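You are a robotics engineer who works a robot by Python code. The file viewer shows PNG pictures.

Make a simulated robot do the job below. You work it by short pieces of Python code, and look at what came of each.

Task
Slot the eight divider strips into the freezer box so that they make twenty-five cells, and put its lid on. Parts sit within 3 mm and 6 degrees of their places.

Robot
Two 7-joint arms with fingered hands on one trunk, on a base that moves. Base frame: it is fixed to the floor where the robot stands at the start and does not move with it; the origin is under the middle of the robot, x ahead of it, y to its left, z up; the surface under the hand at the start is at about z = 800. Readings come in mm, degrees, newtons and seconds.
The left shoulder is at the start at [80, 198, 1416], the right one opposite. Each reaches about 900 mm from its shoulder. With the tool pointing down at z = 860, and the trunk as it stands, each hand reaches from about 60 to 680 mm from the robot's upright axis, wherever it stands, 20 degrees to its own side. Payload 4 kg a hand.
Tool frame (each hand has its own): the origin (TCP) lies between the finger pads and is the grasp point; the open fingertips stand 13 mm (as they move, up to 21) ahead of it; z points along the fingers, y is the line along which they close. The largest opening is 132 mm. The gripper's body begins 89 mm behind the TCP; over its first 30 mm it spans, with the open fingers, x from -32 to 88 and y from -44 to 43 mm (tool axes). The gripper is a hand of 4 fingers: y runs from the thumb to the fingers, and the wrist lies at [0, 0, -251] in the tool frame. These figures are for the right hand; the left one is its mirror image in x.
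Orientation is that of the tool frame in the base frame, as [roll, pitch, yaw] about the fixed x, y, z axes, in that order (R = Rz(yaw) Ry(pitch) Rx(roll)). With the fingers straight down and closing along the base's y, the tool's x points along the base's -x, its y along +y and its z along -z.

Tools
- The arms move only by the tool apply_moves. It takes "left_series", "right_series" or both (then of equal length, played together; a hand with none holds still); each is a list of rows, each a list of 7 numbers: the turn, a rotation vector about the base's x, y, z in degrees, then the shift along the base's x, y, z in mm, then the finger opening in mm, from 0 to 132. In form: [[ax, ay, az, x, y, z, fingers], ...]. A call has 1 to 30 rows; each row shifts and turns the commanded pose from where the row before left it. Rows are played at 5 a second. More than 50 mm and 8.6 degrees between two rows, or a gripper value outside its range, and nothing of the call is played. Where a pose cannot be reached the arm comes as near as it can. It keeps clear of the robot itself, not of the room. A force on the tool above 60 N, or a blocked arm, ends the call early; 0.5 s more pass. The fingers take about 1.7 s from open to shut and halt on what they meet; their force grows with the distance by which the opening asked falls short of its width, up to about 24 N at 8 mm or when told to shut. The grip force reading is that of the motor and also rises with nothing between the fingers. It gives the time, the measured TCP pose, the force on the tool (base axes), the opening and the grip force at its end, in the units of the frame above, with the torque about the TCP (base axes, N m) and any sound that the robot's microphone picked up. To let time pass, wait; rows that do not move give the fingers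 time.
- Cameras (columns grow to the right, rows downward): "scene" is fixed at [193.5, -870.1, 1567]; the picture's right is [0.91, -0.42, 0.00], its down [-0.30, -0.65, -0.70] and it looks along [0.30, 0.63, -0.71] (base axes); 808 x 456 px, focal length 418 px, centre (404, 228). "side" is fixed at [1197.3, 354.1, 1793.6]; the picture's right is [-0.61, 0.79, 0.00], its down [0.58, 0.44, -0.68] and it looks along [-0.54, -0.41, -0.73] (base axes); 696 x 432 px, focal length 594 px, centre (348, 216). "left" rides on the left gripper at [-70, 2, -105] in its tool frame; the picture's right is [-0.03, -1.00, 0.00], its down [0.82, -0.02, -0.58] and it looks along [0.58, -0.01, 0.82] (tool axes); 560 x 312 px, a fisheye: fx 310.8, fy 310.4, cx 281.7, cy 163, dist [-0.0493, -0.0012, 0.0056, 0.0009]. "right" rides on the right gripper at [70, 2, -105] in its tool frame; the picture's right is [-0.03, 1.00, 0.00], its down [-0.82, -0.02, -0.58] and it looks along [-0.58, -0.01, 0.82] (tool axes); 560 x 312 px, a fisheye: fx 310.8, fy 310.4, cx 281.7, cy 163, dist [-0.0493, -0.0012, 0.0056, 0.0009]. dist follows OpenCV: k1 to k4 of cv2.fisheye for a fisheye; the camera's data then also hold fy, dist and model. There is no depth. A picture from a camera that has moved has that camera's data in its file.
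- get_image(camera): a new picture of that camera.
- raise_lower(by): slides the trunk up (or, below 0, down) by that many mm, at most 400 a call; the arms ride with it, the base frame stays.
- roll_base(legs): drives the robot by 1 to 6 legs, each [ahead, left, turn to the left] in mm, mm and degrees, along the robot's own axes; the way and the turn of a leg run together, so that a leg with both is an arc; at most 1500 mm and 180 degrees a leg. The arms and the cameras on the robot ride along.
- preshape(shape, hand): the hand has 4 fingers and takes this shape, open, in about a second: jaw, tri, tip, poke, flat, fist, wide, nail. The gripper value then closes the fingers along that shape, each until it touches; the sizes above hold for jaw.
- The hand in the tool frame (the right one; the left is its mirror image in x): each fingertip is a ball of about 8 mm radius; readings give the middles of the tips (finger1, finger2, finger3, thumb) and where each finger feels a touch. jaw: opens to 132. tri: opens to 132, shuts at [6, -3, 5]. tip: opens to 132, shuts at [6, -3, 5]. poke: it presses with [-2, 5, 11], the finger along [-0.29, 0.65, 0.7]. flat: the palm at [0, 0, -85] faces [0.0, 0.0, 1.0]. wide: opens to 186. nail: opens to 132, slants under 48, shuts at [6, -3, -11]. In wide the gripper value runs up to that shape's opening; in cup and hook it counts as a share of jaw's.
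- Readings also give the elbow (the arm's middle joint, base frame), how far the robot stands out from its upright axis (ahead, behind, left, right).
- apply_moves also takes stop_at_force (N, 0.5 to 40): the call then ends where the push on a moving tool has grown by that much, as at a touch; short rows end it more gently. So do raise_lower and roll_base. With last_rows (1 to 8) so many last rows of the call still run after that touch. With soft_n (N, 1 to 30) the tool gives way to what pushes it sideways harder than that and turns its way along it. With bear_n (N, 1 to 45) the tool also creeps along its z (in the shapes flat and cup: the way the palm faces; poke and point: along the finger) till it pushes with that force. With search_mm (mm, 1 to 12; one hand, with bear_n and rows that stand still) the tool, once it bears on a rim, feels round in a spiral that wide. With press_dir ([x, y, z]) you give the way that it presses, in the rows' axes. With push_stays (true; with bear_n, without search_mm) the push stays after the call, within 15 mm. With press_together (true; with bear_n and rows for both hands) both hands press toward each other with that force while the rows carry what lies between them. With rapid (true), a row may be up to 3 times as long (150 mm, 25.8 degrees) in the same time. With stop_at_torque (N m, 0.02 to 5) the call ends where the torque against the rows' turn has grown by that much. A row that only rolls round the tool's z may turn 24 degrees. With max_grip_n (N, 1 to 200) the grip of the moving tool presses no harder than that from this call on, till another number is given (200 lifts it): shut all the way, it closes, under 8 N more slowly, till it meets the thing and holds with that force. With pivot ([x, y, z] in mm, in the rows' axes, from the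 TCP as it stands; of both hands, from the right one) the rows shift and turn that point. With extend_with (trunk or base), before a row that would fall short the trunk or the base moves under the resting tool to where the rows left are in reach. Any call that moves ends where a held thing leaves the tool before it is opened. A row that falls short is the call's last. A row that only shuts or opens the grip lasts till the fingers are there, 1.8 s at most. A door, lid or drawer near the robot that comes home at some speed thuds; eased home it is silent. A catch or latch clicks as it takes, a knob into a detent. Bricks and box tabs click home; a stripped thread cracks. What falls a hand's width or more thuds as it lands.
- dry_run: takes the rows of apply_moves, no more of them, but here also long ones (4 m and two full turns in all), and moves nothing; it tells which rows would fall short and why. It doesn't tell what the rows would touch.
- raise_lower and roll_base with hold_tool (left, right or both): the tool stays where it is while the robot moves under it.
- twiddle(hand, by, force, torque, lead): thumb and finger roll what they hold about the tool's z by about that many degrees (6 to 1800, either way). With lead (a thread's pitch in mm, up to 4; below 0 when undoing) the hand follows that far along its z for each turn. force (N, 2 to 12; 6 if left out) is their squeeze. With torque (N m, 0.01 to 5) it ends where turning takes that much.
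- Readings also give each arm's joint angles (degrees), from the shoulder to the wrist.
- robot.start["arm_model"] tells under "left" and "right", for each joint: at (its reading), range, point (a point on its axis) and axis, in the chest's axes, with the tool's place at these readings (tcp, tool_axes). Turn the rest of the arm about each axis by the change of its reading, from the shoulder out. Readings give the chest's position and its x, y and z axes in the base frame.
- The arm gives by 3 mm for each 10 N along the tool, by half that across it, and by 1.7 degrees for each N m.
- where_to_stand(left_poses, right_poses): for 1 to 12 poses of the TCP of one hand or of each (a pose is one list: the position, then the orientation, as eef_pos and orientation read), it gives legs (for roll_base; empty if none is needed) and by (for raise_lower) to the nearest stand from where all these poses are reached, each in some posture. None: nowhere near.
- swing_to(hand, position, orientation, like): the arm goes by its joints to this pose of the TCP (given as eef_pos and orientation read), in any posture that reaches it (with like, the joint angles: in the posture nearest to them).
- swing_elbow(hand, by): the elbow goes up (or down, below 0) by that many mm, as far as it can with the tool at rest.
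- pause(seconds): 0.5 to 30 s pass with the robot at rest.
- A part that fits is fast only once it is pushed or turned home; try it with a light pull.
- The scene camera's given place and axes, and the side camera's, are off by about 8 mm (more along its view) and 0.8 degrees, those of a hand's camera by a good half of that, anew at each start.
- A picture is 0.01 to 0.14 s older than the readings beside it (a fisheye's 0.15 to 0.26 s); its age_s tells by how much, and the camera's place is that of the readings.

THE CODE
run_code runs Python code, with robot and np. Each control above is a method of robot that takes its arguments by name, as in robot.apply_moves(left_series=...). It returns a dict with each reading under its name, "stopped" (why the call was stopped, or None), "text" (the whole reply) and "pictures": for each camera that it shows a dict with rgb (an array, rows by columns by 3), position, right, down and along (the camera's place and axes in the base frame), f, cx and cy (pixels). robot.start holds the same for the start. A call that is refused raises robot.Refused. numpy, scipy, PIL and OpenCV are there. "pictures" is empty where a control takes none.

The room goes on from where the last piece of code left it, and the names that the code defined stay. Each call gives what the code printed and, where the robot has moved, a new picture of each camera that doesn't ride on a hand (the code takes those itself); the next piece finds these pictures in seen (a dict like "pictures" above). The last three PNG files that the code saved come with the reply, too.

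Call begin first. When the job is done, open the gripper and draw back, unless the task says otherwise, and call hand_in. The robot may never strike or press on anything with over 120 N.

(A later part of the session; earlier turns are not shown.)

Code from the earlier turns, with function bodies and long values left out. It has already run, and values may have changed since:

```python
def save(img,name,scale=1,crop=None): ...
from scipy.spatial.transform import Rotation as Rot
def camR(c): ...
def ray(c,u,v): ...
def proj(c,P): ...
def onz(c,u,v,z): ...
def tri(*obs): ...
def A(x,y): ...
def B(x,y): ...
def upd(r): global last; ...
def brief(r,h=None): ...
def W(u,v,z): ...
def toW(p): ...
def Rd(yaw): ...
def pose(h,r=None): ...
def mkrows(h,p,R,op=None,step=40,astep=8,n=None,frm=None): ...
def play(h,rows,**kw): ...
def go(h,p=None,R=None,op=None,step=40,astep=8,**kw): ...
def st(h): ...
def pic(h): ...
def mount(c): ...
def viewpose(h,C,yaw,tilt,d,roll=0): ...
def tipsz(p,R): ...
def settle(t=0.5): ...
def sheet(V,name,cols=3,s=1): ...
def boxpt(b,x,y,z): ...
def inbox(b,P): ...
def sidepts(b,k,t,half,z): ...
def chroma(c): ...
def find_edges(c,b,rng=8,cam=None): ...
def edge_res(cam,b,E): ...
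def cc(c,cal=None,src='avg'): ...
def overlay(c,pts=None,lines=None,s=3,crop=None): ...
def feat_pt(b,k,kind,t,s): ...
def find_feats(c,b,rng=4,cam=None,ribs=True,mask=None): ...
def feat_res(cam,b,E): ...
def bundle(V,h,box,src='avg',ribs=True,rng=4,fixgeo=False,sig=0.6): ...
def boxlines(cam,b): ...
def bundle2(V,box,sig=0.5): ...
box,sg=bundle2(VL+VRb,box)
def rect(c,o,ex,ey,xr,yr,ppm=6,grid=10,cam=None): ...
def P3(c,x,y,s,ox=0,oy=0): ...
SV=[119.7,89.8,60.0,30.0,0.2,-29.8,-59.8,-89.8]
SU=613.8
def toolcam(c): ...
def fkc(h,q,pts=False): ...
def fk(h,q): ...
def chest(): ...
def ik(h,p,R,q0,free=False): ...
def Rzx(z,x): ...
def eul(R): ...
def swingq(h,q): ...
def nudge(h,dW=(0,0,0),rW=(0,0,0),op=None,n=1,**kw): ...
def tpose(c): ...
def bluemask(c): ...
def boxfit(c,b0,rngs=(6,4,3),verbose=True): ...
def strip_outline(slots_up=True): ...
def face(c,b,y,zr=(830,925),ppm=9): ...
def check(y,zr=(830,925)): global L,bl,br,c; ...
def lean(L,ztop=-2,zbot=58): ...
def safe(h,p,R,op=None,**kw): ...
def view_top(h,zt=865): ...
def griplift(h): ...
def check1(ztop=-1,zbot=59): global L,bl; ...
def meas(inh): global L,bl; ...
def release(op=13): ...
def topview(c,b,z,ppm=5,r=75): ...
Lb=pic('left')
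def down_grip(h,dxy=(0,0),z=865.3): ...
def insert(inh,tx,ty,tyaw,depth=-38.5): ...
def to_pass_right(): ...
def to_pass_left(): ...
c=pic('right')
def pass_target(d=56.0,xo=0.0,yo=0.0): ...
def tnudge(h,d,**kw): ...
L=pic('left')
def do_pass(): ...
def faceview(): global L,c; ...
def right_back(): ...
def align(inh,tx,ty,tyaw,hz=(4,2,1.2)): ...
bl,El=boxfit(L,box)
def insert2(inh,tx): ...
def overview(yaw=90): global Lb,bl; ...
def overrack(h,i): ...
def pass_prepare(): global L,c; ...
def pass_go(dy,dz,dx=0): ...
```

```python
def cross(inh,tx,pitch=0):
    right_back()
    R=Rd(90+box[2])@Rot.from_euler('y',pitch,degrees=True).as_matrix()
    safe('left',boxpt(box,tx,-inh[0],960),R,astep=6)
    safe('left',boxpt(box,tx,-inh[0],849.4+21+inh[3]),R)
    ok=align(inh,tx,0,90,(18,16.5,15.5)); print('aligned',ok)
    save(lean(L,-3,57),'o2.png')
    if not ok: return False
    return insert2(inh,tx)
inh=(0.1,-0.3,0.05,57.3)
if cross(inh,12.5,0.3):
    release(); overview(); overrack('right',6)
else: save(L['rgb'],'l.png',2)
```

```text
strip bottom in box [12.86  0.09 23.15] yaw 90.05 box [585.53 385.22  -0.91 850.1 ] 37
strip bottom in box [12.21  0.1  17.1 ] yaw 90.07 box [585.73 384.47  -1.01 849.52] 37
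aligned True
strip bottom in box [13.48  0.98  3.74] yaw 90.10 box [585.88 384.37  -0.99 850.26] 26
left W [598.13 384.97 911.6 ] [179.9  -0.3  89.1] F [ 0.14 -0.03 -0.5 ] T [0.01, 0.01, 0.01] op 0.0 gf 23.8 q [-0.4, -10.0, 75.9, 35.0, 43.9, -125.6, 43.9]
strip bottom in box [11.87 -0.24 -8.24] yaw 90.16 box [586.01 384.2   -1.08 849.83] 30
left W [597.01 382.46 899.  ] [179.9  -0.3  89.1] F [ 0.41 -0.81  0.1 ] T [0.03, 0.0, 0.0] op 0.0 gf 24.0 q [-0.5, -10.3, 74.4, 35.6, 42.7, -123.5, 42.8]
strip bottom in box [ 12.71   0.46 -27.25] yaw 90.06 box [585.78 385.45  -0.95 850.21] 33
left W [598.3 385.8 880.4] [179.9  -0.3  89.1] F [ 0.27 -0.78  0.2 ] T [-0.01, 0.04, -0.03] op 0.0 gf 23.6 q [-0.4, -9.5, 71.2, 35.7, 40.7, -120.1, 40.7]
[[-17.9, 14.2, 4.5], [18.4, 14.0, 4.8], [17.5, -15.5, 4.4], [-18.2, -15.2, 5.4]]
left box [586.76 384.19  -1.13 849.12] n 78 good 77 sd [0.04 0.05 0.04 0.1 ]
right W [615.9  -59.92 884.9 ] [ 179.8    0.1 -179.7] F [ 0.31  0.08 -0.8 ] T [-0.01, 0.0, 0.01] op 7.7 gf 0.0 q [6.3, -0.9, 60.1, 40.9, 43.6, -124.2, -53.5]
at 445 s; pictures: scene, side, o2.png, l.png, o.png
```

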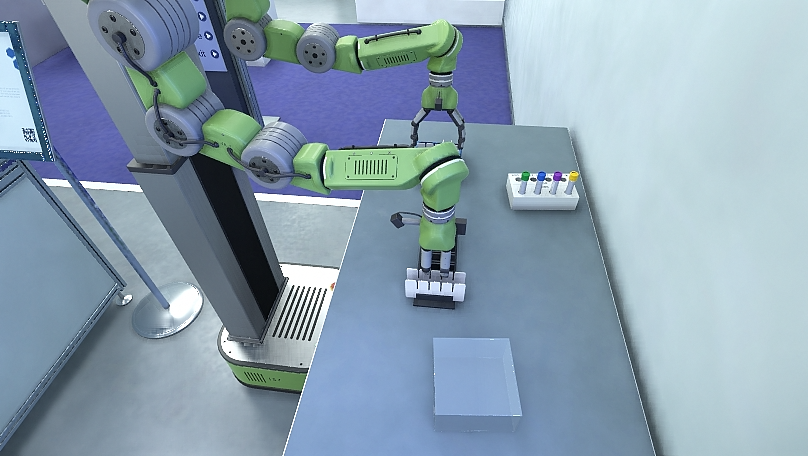

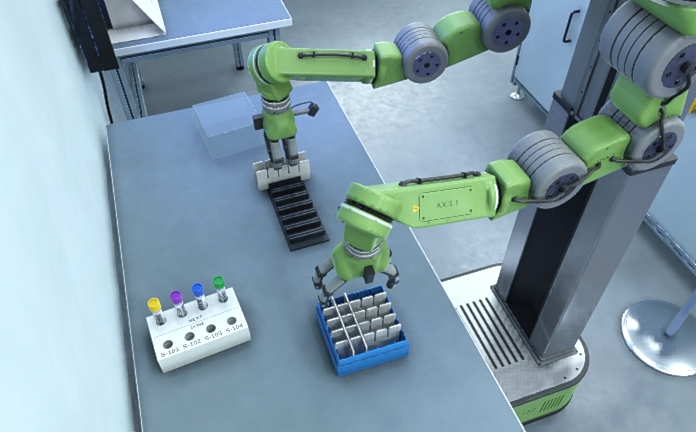

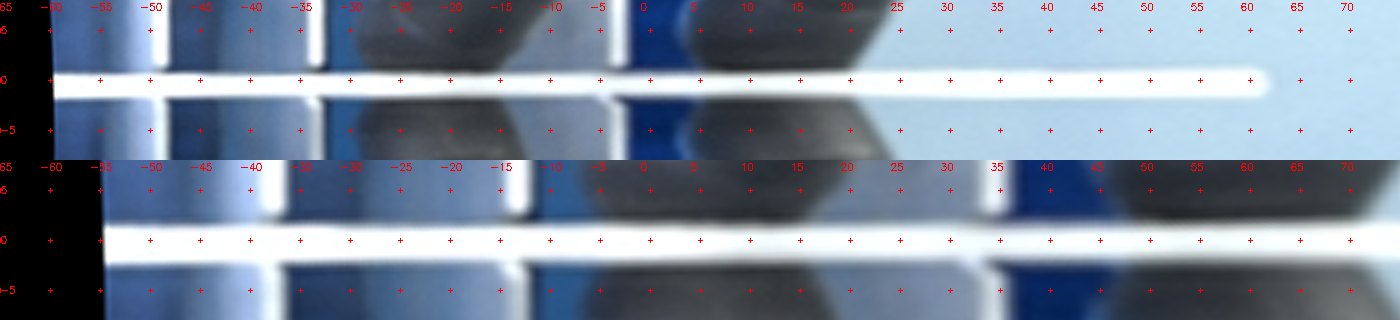

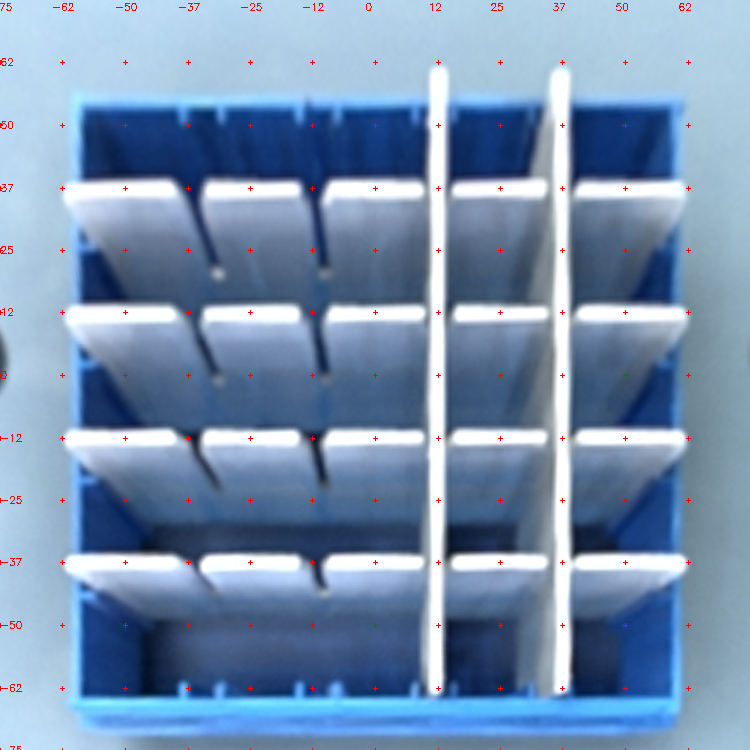

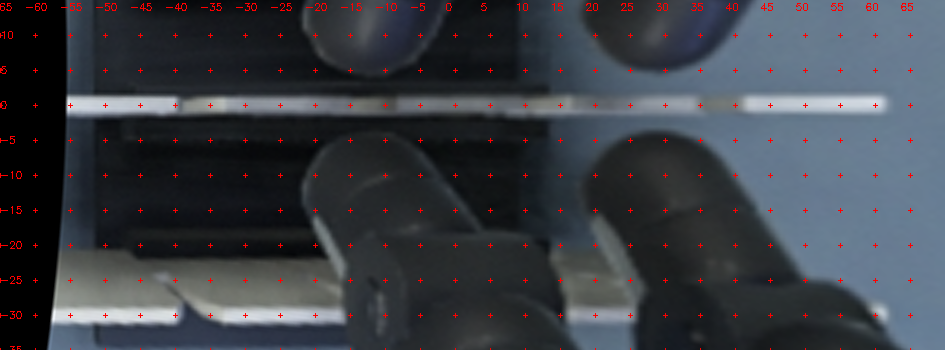

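```python
down_grip('right',(0.3,-0.3),864.8)
pass_prepare()
```

```text
right W [613.79 -60.34 864.7 ] [ 179.8    0.1 -179.7] F [ 0.52 -0.98 -0.4 ] T [0.03, -0.01, -0.01] op 7.7 gf 0.1 q [6.5, -0.3, 57.0, 41.1, 41.4, -120.6, -55.8]
[[17.8, 1.0, 5.2], [-18.5, 0.5, 3.5], [-18.3, -1.2, 3.6], [18.3, -0.8, 3.6]] 24.1
right W [614.81 -58.61 950.5 ] [ 179.8    0.  -179.8] F [-0.04 -1.22  0.7 ] T [0.0, -0.01, -0.02] op 0.0 gf 23.9 q [6.3, -2.1, 71.6, 37.3, 50.9, -135.5, -46.1]
right W [590.07 -21.61 998.1 ] [-179.8   -0.1   90.4] F [-0.24  0.56 -0.6 ] T [0.01, 0.01, 0.03] op 0.0 gf 23.9 q [1.7, -10.4, 93.8, 26.8, 55.9, -142.6, 53.6]
right W [ 568.63  160.85 1048.  ] [-113.8  -89.4   23.8] F [-0.75 -0.13  0.2 ] T [0.02, -0.04, 0.04] op 0.0 gf 24.1 q [10.9, -13.8, 78.0, 19.9, 133.3, -126.4, 39.1]
left W [571.4  469.09 998.  ] [179.8   0.2  89.9] F [0.45 0.41 1.3 ] T [0.0, 0.02, 0.03] op 50.6 gf 0.1 q [11.4, -14.7, 96.5, 30.3, 58.9, -146.2, 47.6]
left W [ 570.05  292.69 1045.4 ] [ -33.3   89.8 -123.5] F [ 0.91 -0.48 -0.1 ] T [0.0, 0.0, -0.01] op 23.6 gf 0.1 q [20.7, -7.0, 78.8, 8.5, 142.4, -142.5, 45.6]
edge in left tool [-0.16 -0.34 20.25]
at 468 s; pictures: scene, side, o.png
```

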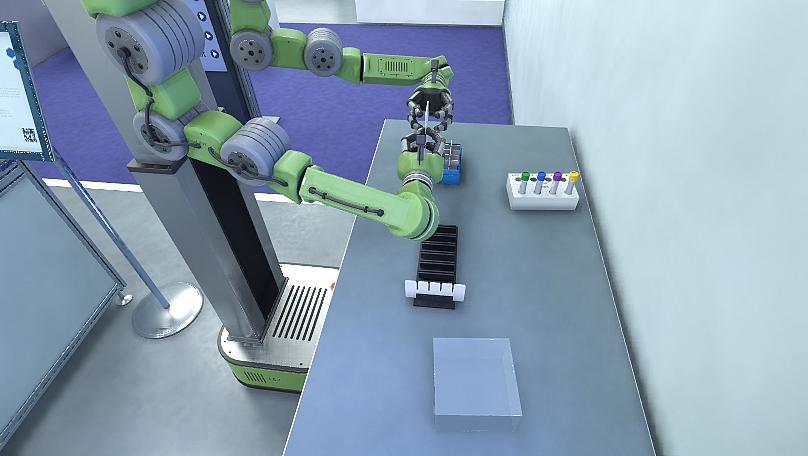

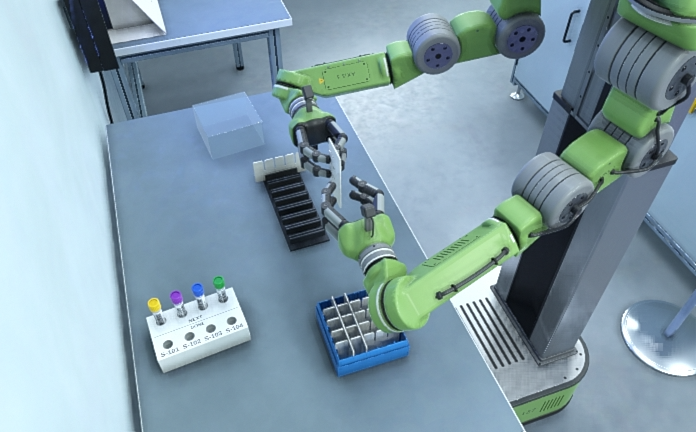

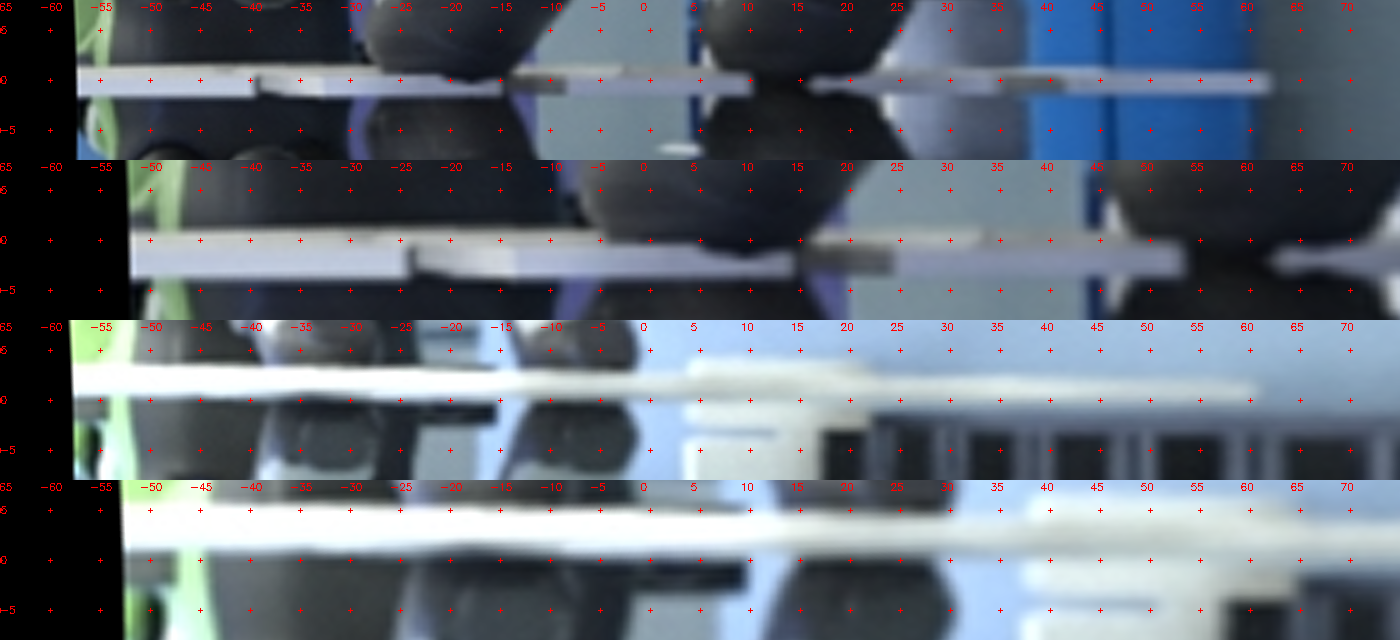

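```python
nudge('left',rW=toW(pose('left')[1]@[0,0,0.5]))
pass_go(-1.0,24.5)
```

```text
edge in left tool [ 0.7   0.07 -4.44]
L touch [[-18.2, 0.8, 3.9], [18.3, 1.1, 3.4], [18.2, -0.6, 3.7], [-18.4, -0.6, 4.6]] 23.6 F [-2.0, -1.5, 0.4] [1.2, 0.7, -1.1]
L touch [[-18.0, 1.0, 3.6], [18.5, 1.3, 4.4], [18.1, -1.3, 4.0], [-18.7, -0.5, 4.1]] 23.5
left W [585.25 382.57 965.3 ] [179.8  -0.1  -0.4] F [ 0.47 -0.17  0.  ] T [-0.01, -0.01, 0.01] op 0.5 gf 23.4 q [-0.2, -11.2, 77.7, 46.2, 59.9, -147.5, -30.0]
at 498 s; pictures: scene, side, o2.png, o.png
```

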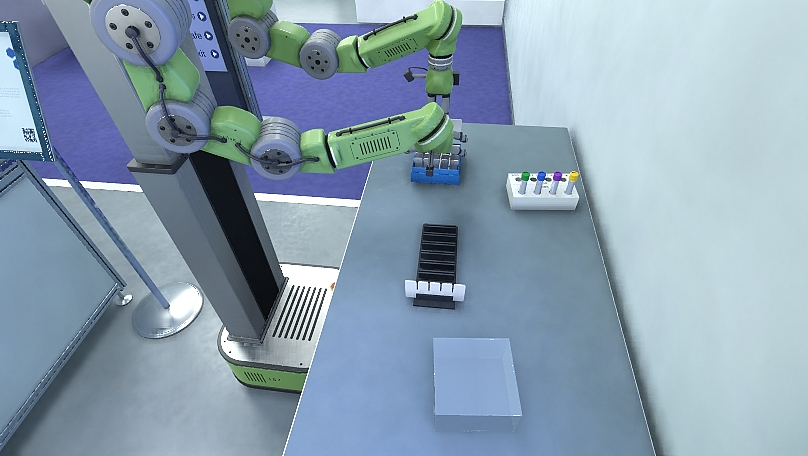

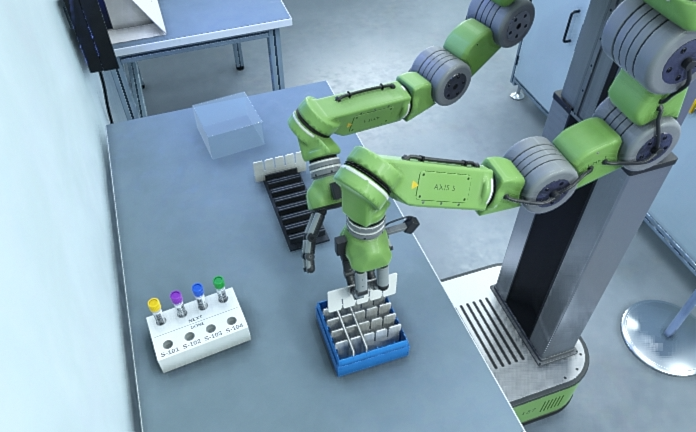

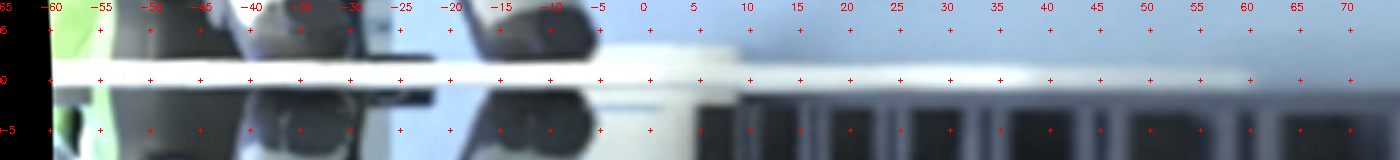

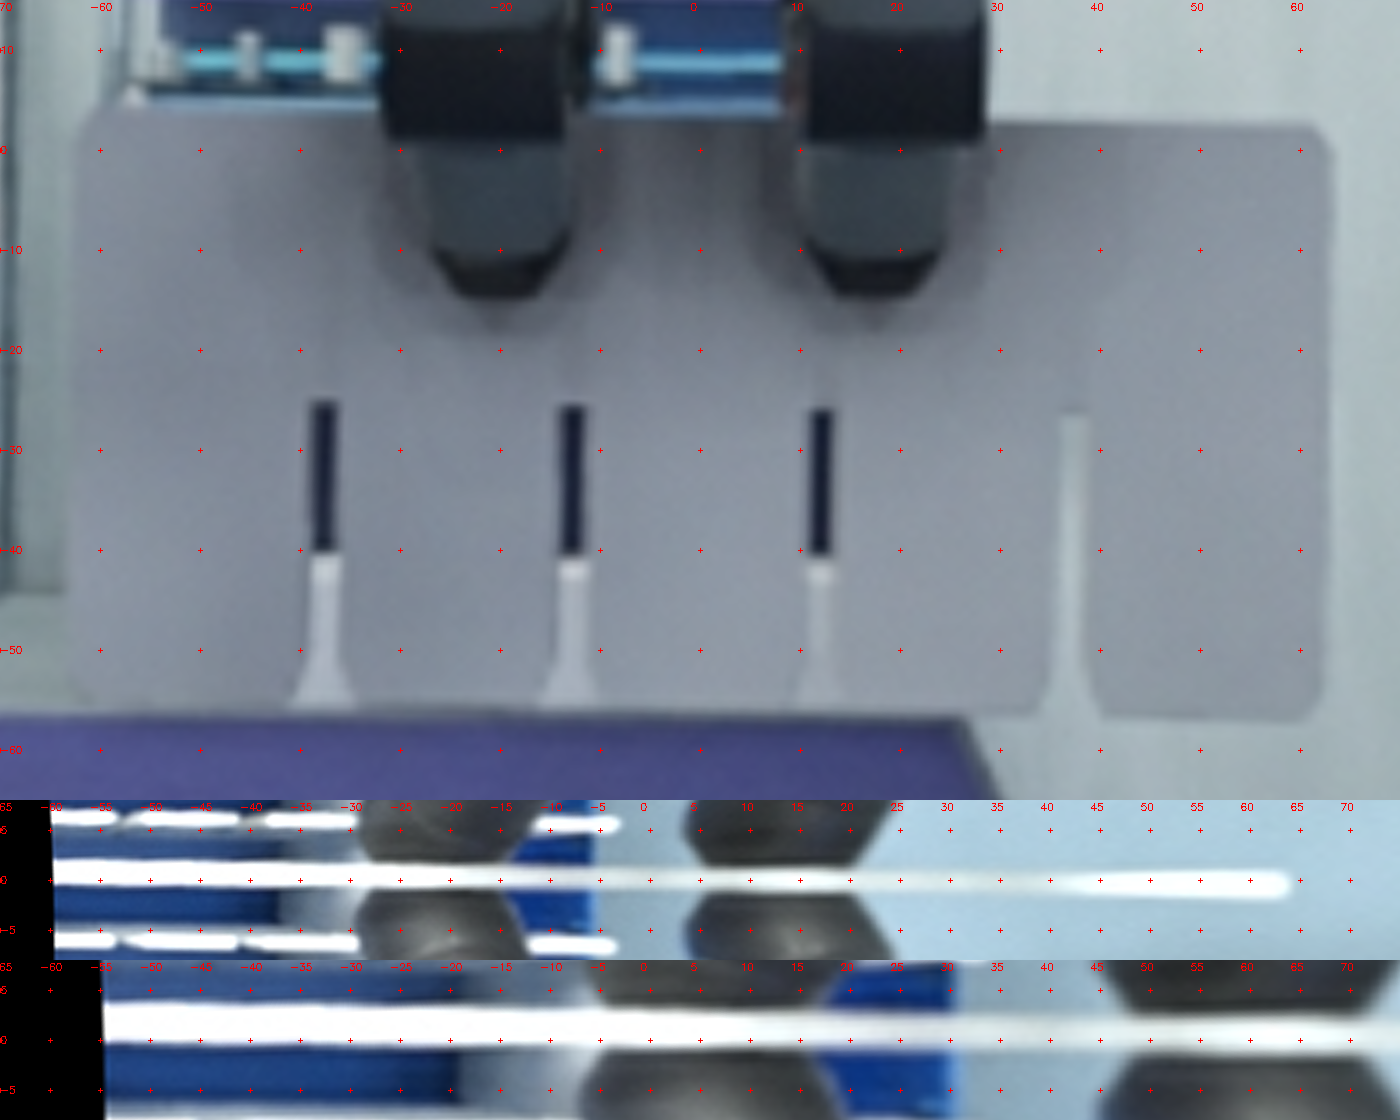

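```python
inh=(1.2,0.6,-0.6,56.0)
if cross(inh,-12.5,0.7):
    release(); overview(); overrack('right',7)
else: save(L['rgb'],'l.png',2)
```

```text
strip bottom in box [-12.89  -0.79  22.3 ] yaw 89.18 box [585.52 383.73  -1.06 848.81] 35
strip bottom in box [-13.36   0.19  17.83] yaw 90.27 box [585.86 383.97  -1.04 849.78] 35
strip bottom in box [-12.46  -0.63  15.93] yaw 90.23 box [585.81 385.35  -1.04 850.51] 32
strip bottom in box [-12.24   0.48  15.32] yaw 89.66 box [585.86 384.21  -0.94 849.23] 33
aligned True
strip bottom in box [-12.04   0.24   3.58] yaw 89.80 box [586.62 384.98  -1.08 849.33] 25
left W [575.36 382.94 908.4 ] [-179.4   -1.    89.3] F [1.   0.29 0.1 ] T [0.01, -0.01, 0.01] op 0.2 gf 24.1 q [-1.0, -16.6, 80.0, 38.9, 45.4, -128.9, 46.8]
strip bottom in box [-11.53   0.81  -8.07] yaw 89.78 box [586.05 384.03  -1.01 848.83] 28
left W [575.29 382.3  897.1 ] [-179.4   -1.    89.3] F [0.31 0.08 0.5 ] T [0.0, 0.0, 0.02] op 0.2 gf 24.2 q [-1.0, -16.2, 78.0, 39.2, 44.1, -126.8, 45.5]
strip bottom in box [-12.62   0.41 -26.5 ] yaw 89.75 box [586.08 384.73  -1.04 849.6 ] 30
left W [573.73 383.43 879.1 ] [-179.4   -1.    89.3] F [ 0.09  0.41 -0.1 ] T [0.02, -0.01, -0.05] op 0.2 gf 23.7 q [-1.0, -16.0, 75.2, 39.7, 42.1, -123.5, 43.5]
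[[-17.3, 14.1, 5.0], [18.2, 13.7, 4.9], [18.2, -13.6, 5.3], [-17.3, -14.8, 5.3]]
left box [586.43 384.47  -1.02 849.51] n 79 good 77 sd [0.04 0.05 0.04 0.09]
right W [615.54 -89.85 886.4 ] [-179.8    0.  -179.5] F [-0.41  0.81 -0.5 ] T [0.02, -0.02, 0.02] op 7.3 gf 0.1 q [9.7, 0.8, 58.3, 42.6, 44.8, -126.8, -55.6]
at 529 s; pictures: scene, side, o2.png, l.png, o.png
```

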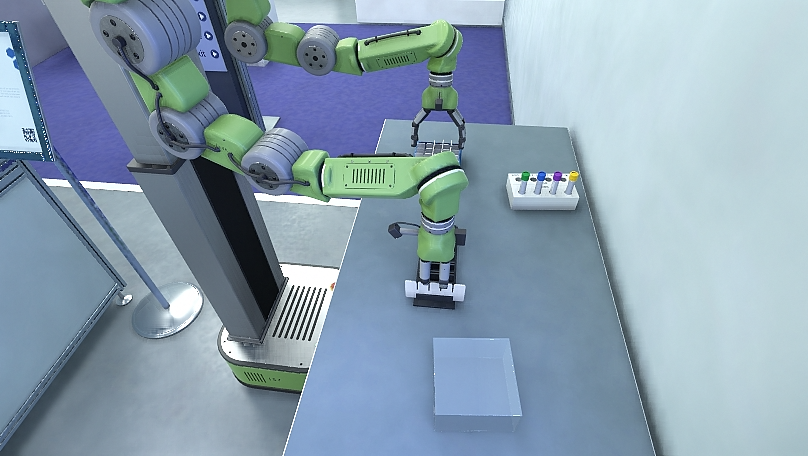

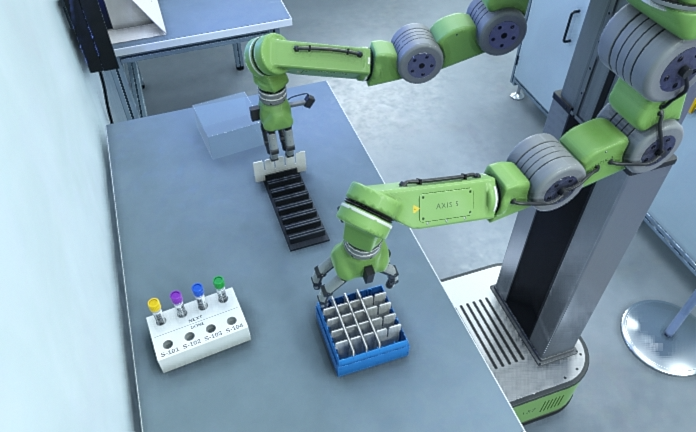

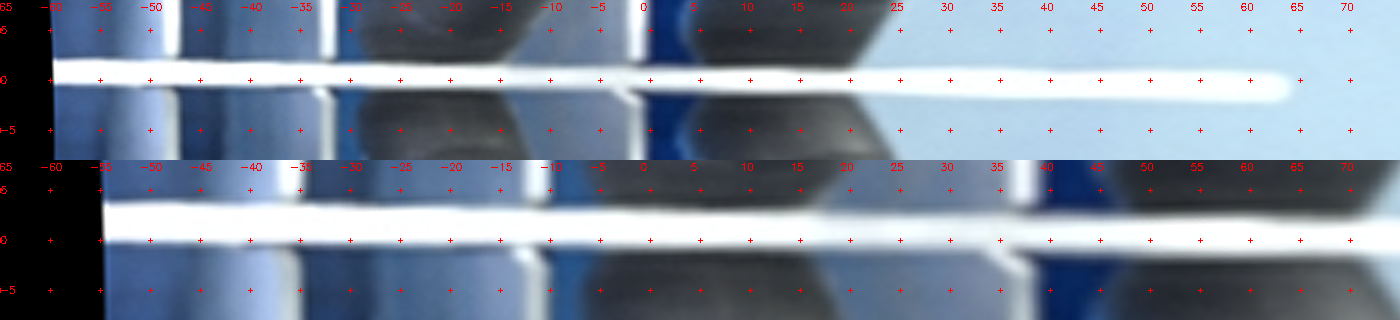

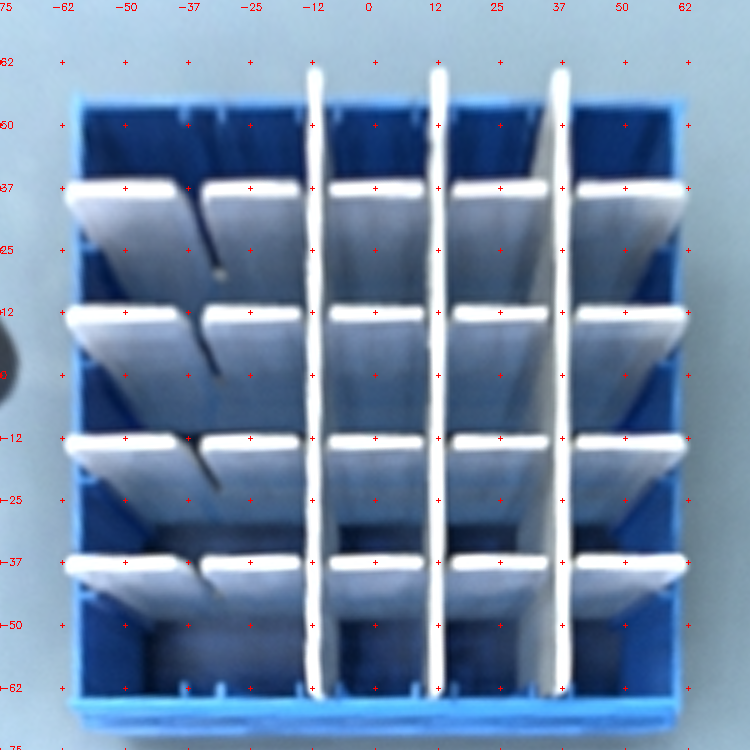

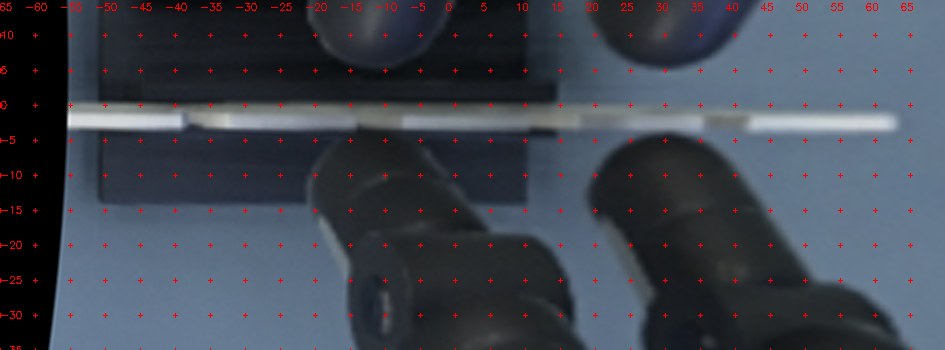

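```python
nudge('right',(1.3,-2.3,-2),op=12); settle(1.0)
down_grip('right',(0,0),864.5)
pass_prepare()
```

```text
right W [615.4  -92.56 865.4 ] [-179.8    0.  -179.5] F [-0.39 -0.49  0.7 ] T [0.01, 0.03, 0.01] op 11.2 gf 0.2 q [9.9, 1.6, 54.8, 42.7, 42.3, -122.7, -58.3]
[[18.5, 2.2, 3.4], [-18.4, 0.3, 4.1], [-18.3, -0.8, 3.6], [18.0, -0.1, 4.2]] 24.4
right W [614.18 -92.52 948.8 ] [-179.9   -0.1 -179.5] F [-0.11  0.17  0.9 ] T [0.01, -0.01, 0.03] op 0.0 gf 24.1 q [10.0, -0.1, 69.3, 38.6, 52.0, -137.6, -48.7]
right W [589.66 -20.44 999.2 ] [-180.     0.3   89.7] F [ 0.01 -1.66 -0.3 ] T [0.03, 0.0, -0.02] op 0.0 gf 24.1 q [1.2, -10.0, 93.0, 28.4, 57.3, -144.8, 56.2]
right W [ 569.73  164.66 1046.5 ] [-75.5 -89.7 -14.6] F [ 0.8   0.05 -0.3 ] T [0.0, 0.02, 0.01] op 0.0 gf 24.0 q [10.5, -13.7, 77.0, 21.8, 133.5, -125.8, 39.5]
left W [566.6  471.33 997.4 ] [179.8   0.2  89.9] F [-0.27  0.42  0.1 ] T [-0.04, 0.03, -0.02] op 50.6 gf 0.1 q [11.7, -15.8, 96.0, 32.8, 60.5, -148.1, 48.9]
left W [ 574.29  289.84 1044.8 ] [ -44.4   89.6 -134.5] F [ 0.97 -0.21  0.6 ] T [0.05, 0.01, -0.02] op 23.5 gf 0.0 q [20.2, -5.5, 78.9, 5.4, 141.2, -141.4, 43.3]
edge in left tool [-0.36 -0.5  20.26]
at 553 s; pictures: scene, side, o.png
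```

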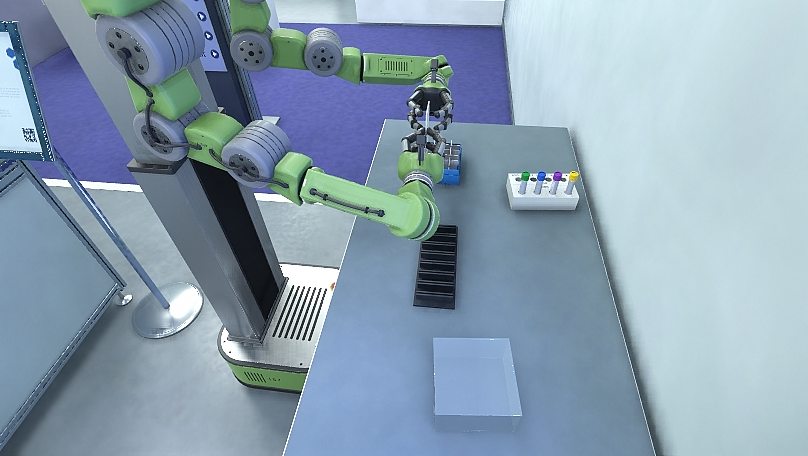

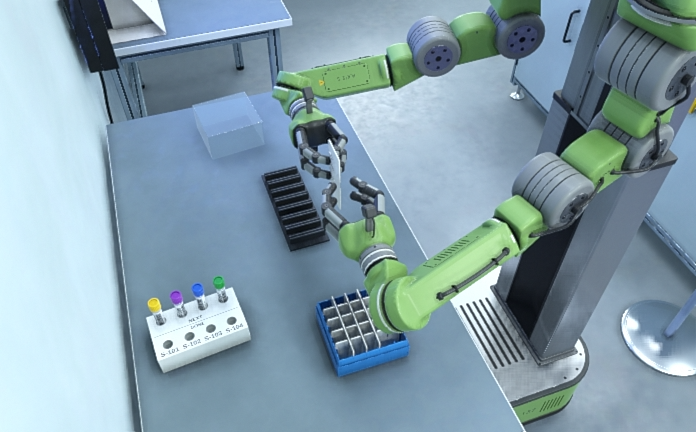

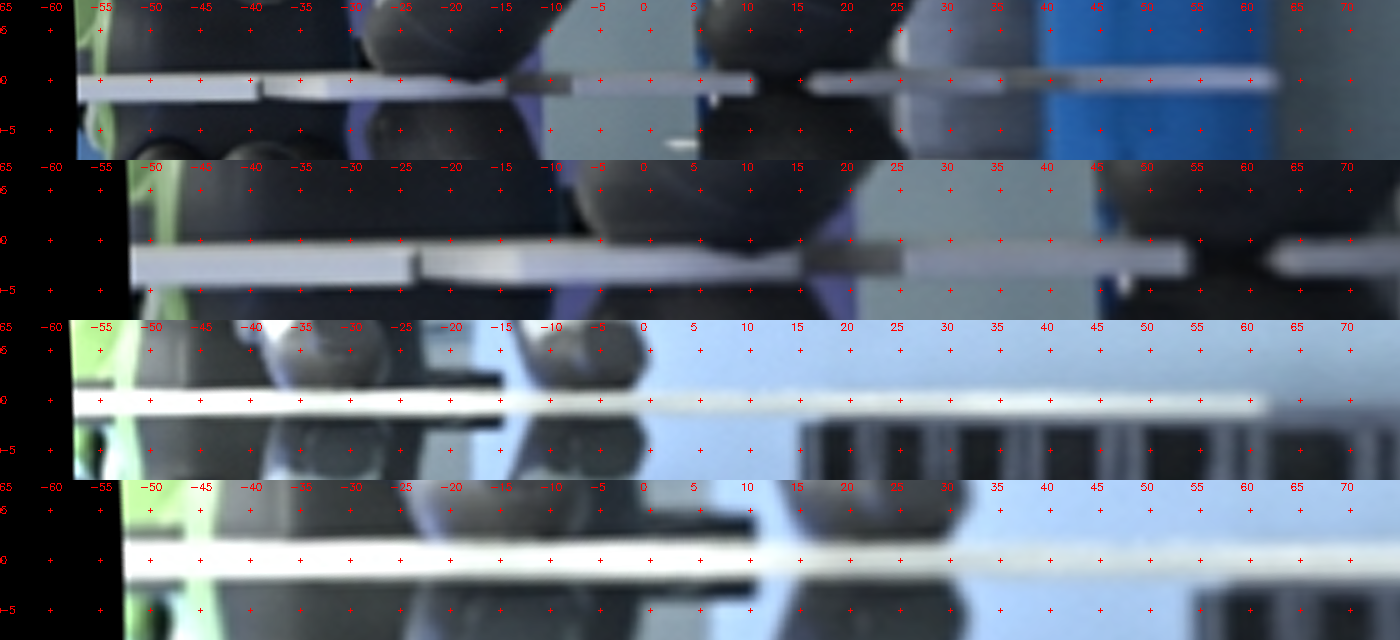

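```python
pass_go(0.5,24.0,1.0)
```

```text
edge in left tool [-0.89  0.53 -4.58]
L touch [[-19.5, 2.3, 3.7], [18.0, 1.1, 4.9], [19.1, -1.0, 3.8], [-18.0, -0.1, 5.3]] 23.8 F [-0.1, -1.7, 0.1] [-0.1, 1.9, 0.4]
L touch [[-18.7, 1.2, 4.3], [18.5, 1.2, 4.9], [18.7, -0.7, 3.7], [-18.7, -0.2, 4.8]] 23.9
left W [583.89 382.28 963.2 ] [180.   -0.2  -0.3] F [-0.36 -0.36  0.6 ] T [-0.02, -0.05, 0.0] op 0.0 gf 24.3 q [-0.5, -11.4, 77.1, 47.1, 60.0, -147.8, -29.5]
at 582 s; pictures: scene, side, o2.png, o.png
```

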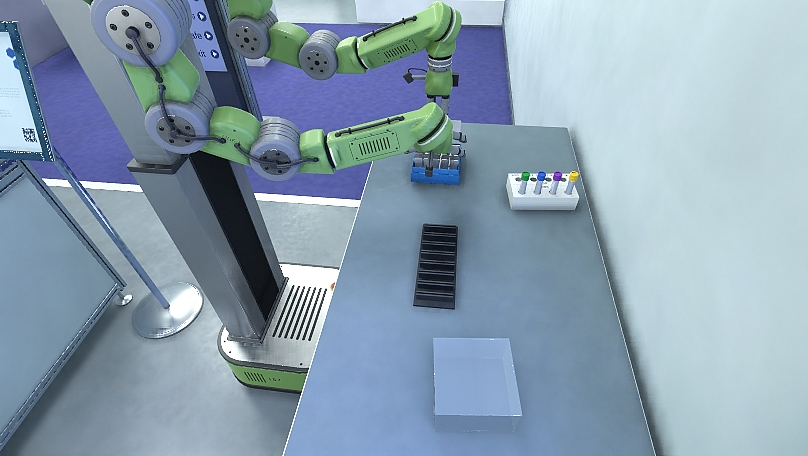

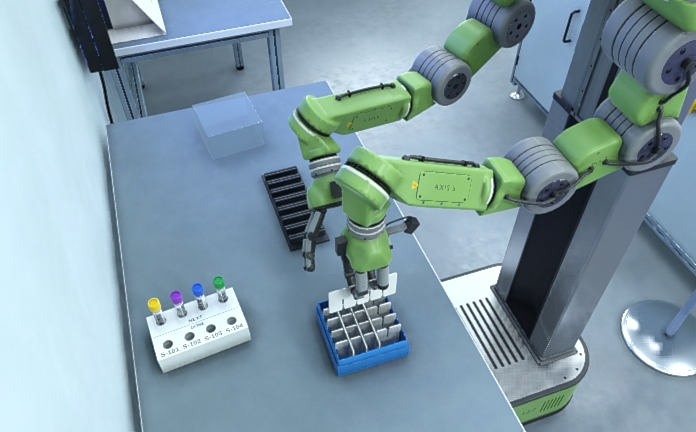

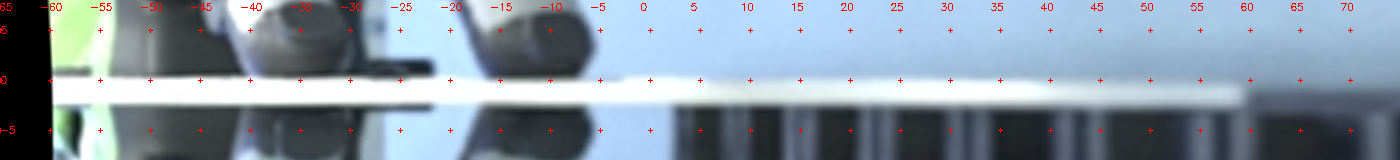

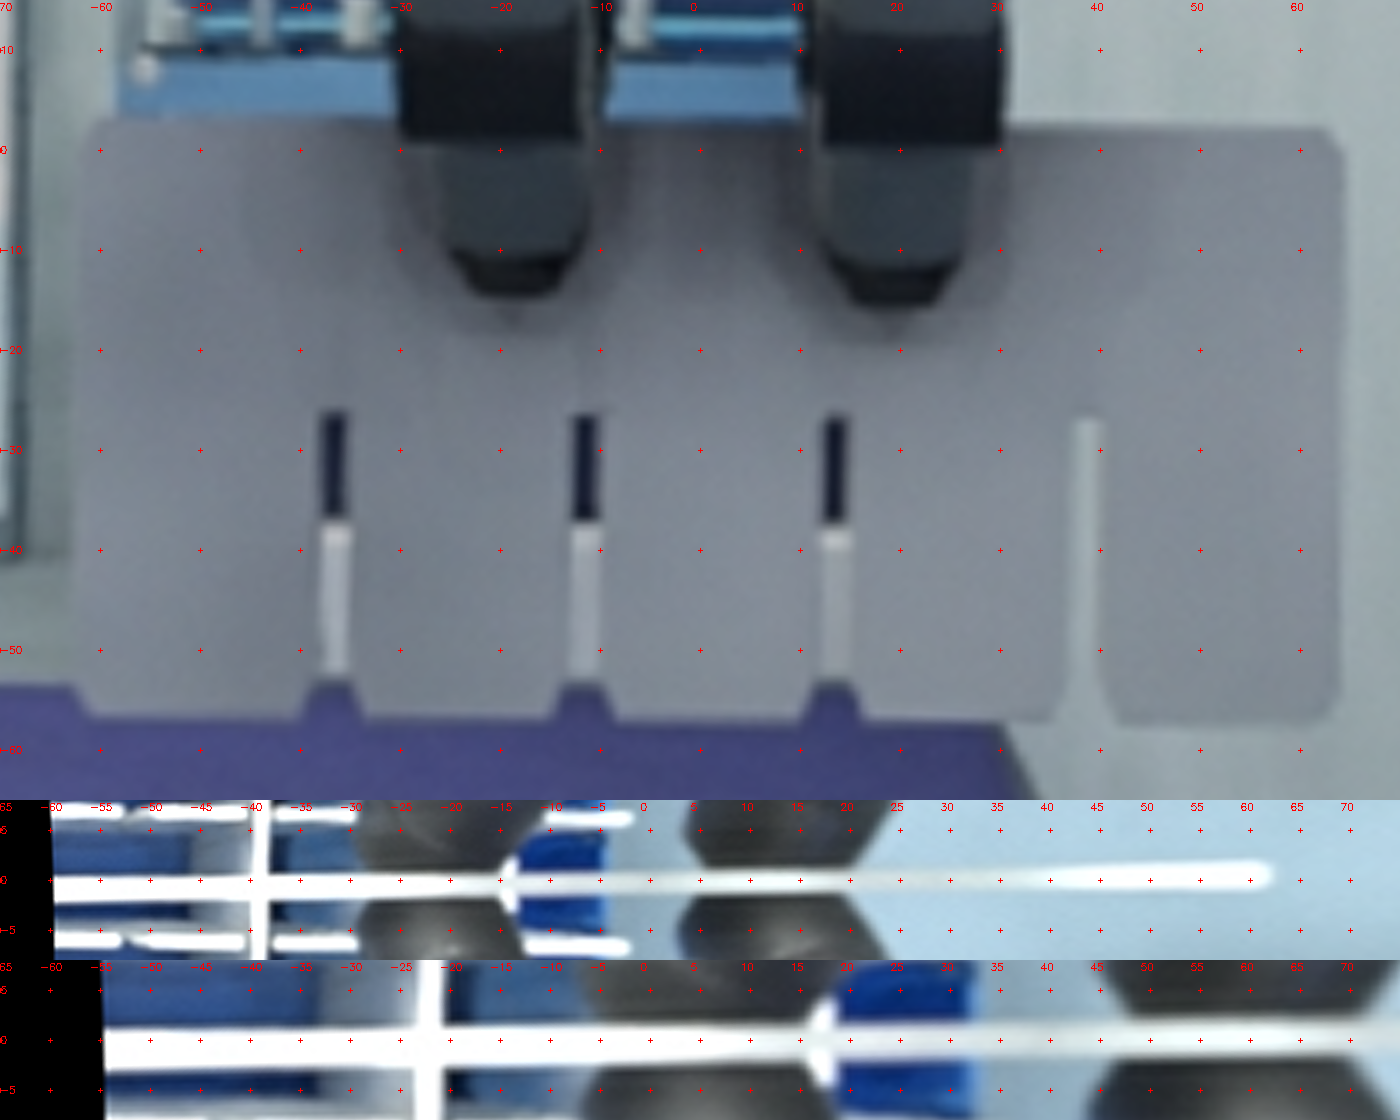

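```python
inh=(0.6,-0.2,0.7,57.0)
if cross(inh,-37.5,0.45):
    release(); overview(); a=topview(Lb,bl,bl[3]+13); overview(0); save(np.hstack([a,topview(Lb,bl,bl[3]+13)]),'l.png')
else: save(L['rgb'],'l.png',2)
```

```text
strip bottom in box [-36.97   1.5   20.88] yaw 90.83 box [584.99 384.21  -1.04 849.42] 36
strip bottom in box [-37.     0.07  18.19] yaw 89.99 box [585.3  384.62  -1.07 849.59] 33
aligned True
strip bottom in box [-35.96   0.2    6.98] yaw 90.03 box [585.03 383.98  -1.15 850.07] 32
left W [548.27 383.71 914.7 ] [179.8  -0.4  88.2] F [-0.53 -0.1  -0.3 ] T [0.05, 0.01, 0.02] op 0.0 gf 24.0 q [-0.7, -24.9, 83.9, 46.4, 48.5, -133.0, 48.1]
strip bottom in box [-36.73  -0.06  -5.05] yaw 89.96 box [585.14 385.07  -1.02 848.87] 24
left W [548.82 383.95 900.4 ] [179.8  -0.4  88.2] F [ 0.15 -0.97  0.4 ] T [0.0, 0.01, -0.03] op 0.0 gf 23.9 q [-0.7, -24.9, 81.9, 47.0, 47.1, -130.8, 46.7]
strip bottom in box [-36.5   -0.73 -27.46] yaw 90.17 box [585.32 384.59  -1.27 849.83] 41
left W [548.38 383.54 878.5 ] [179.8  -0.5  88.2] F [ 0.41 -0.45 -0.5 ] T [-0.01, -0.02, 0.02] op 0.0 gf 24.0 q [-0.8, -24.2, 78.2, 47.6, 44.4, -126.6, 44.1]
[[-18.9, 13.9, 4.6], [18.4, 14.9, 4.1], [17.5, -13.3, 4.8], [-18.0, -15.2, 4.5]]
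left box [585.05 383.77  -1.3  849.27] n 77 good 74 sd [0.04 0.05 0.04 0.1 ]
left box [586.21 385.43  -1.23 849.99] n 77 good 70 sd [0.05 0.05 0.05 0.11]
at 610 s; pictures: scene, side, o2.png, l.png
```

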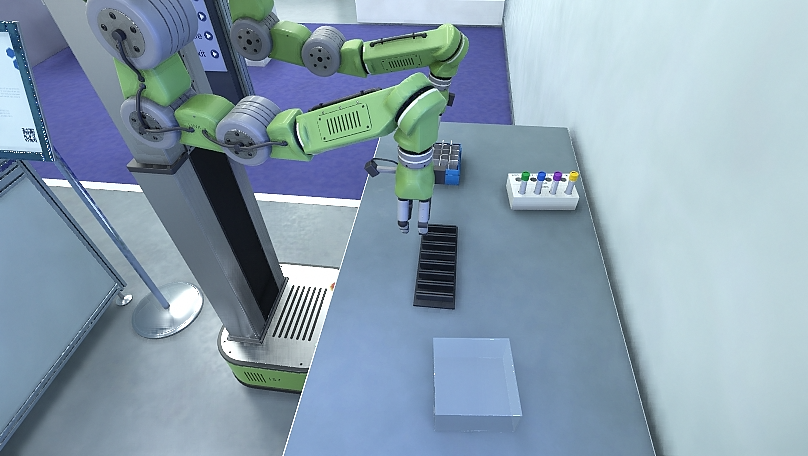

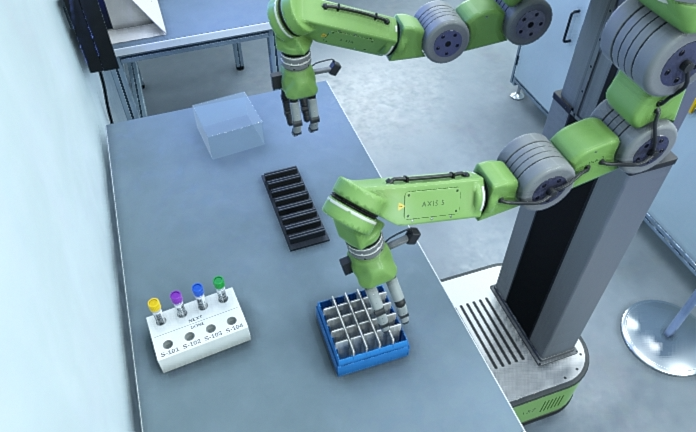

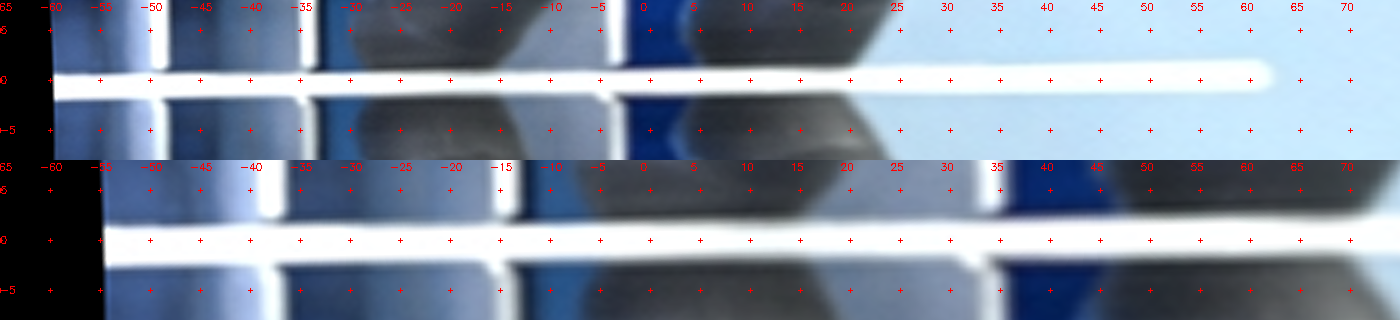

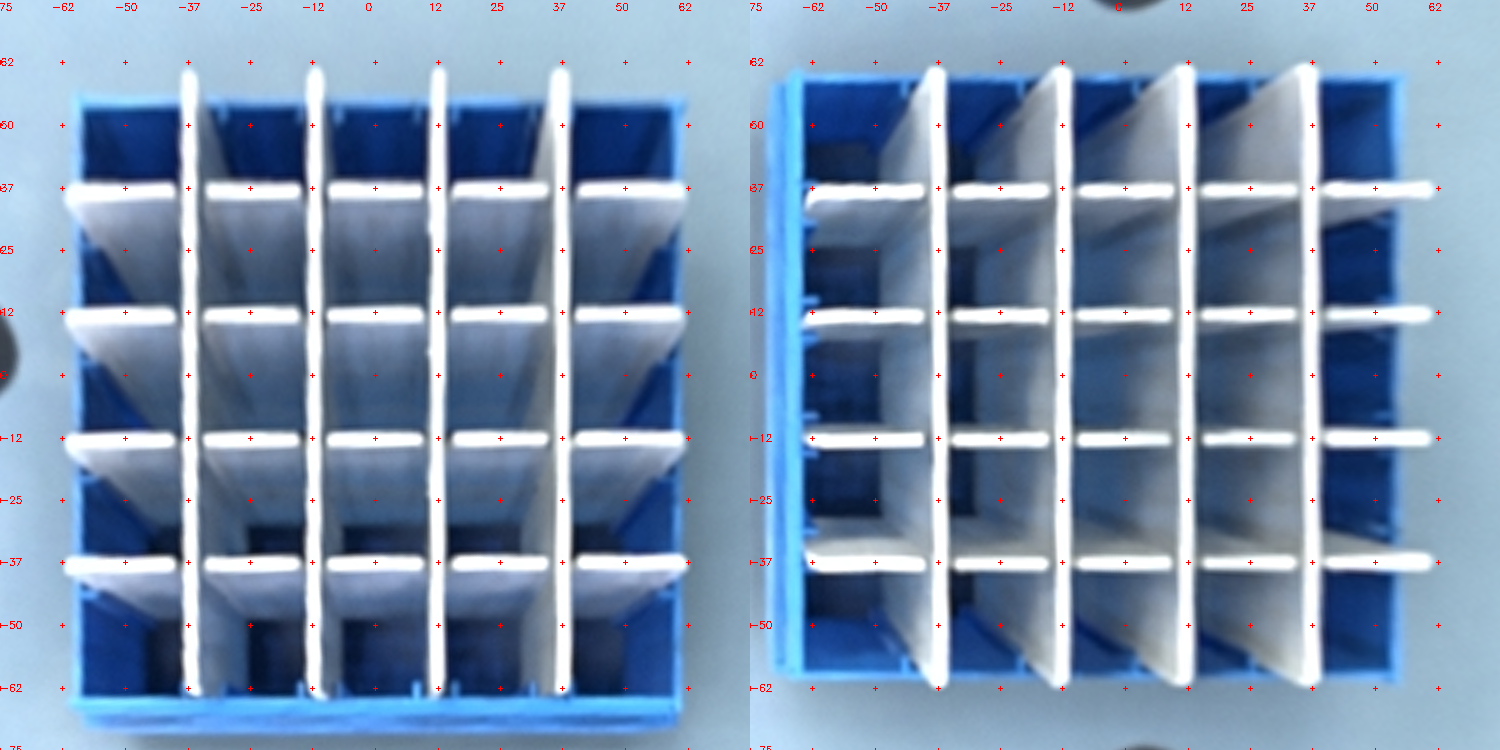

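```python
safe('left',W(540,480,990),Rd(0))
safe('right',W(570,100,990),Rd(265),op=132)
p,R=viewpose('right',boxpt(box,0,-65,835),90,-38,215); print(toW(p),tipsz(p,R))
safe('right',p+[0,0,60],R); safe('right',p+[0,0,18],R); settle(); st('right')
c=pic('right'); save(c['rgb'],'r.png',2)
b=box.copy(); b[:3]=[585.7,384.8,-1.25]
save(face(c,b,-66.5,(790,880),9),'o.png')
```

```text
[583.8  234.49 857.23] 834.2059361114334
right W [585.13 236.43 874.9 ] [-179.6   37.9  -90. ] F [ 0.03 -0.22  0.6 ] T [0.03, 0.0, -0.01] op 131.6 gf 0.1 q [-11.6, -2.3, 45.7, 52.5, 70.5, -105.8, -134.1]
at 620 s; pictures: scene, side, r.png, o.png
```

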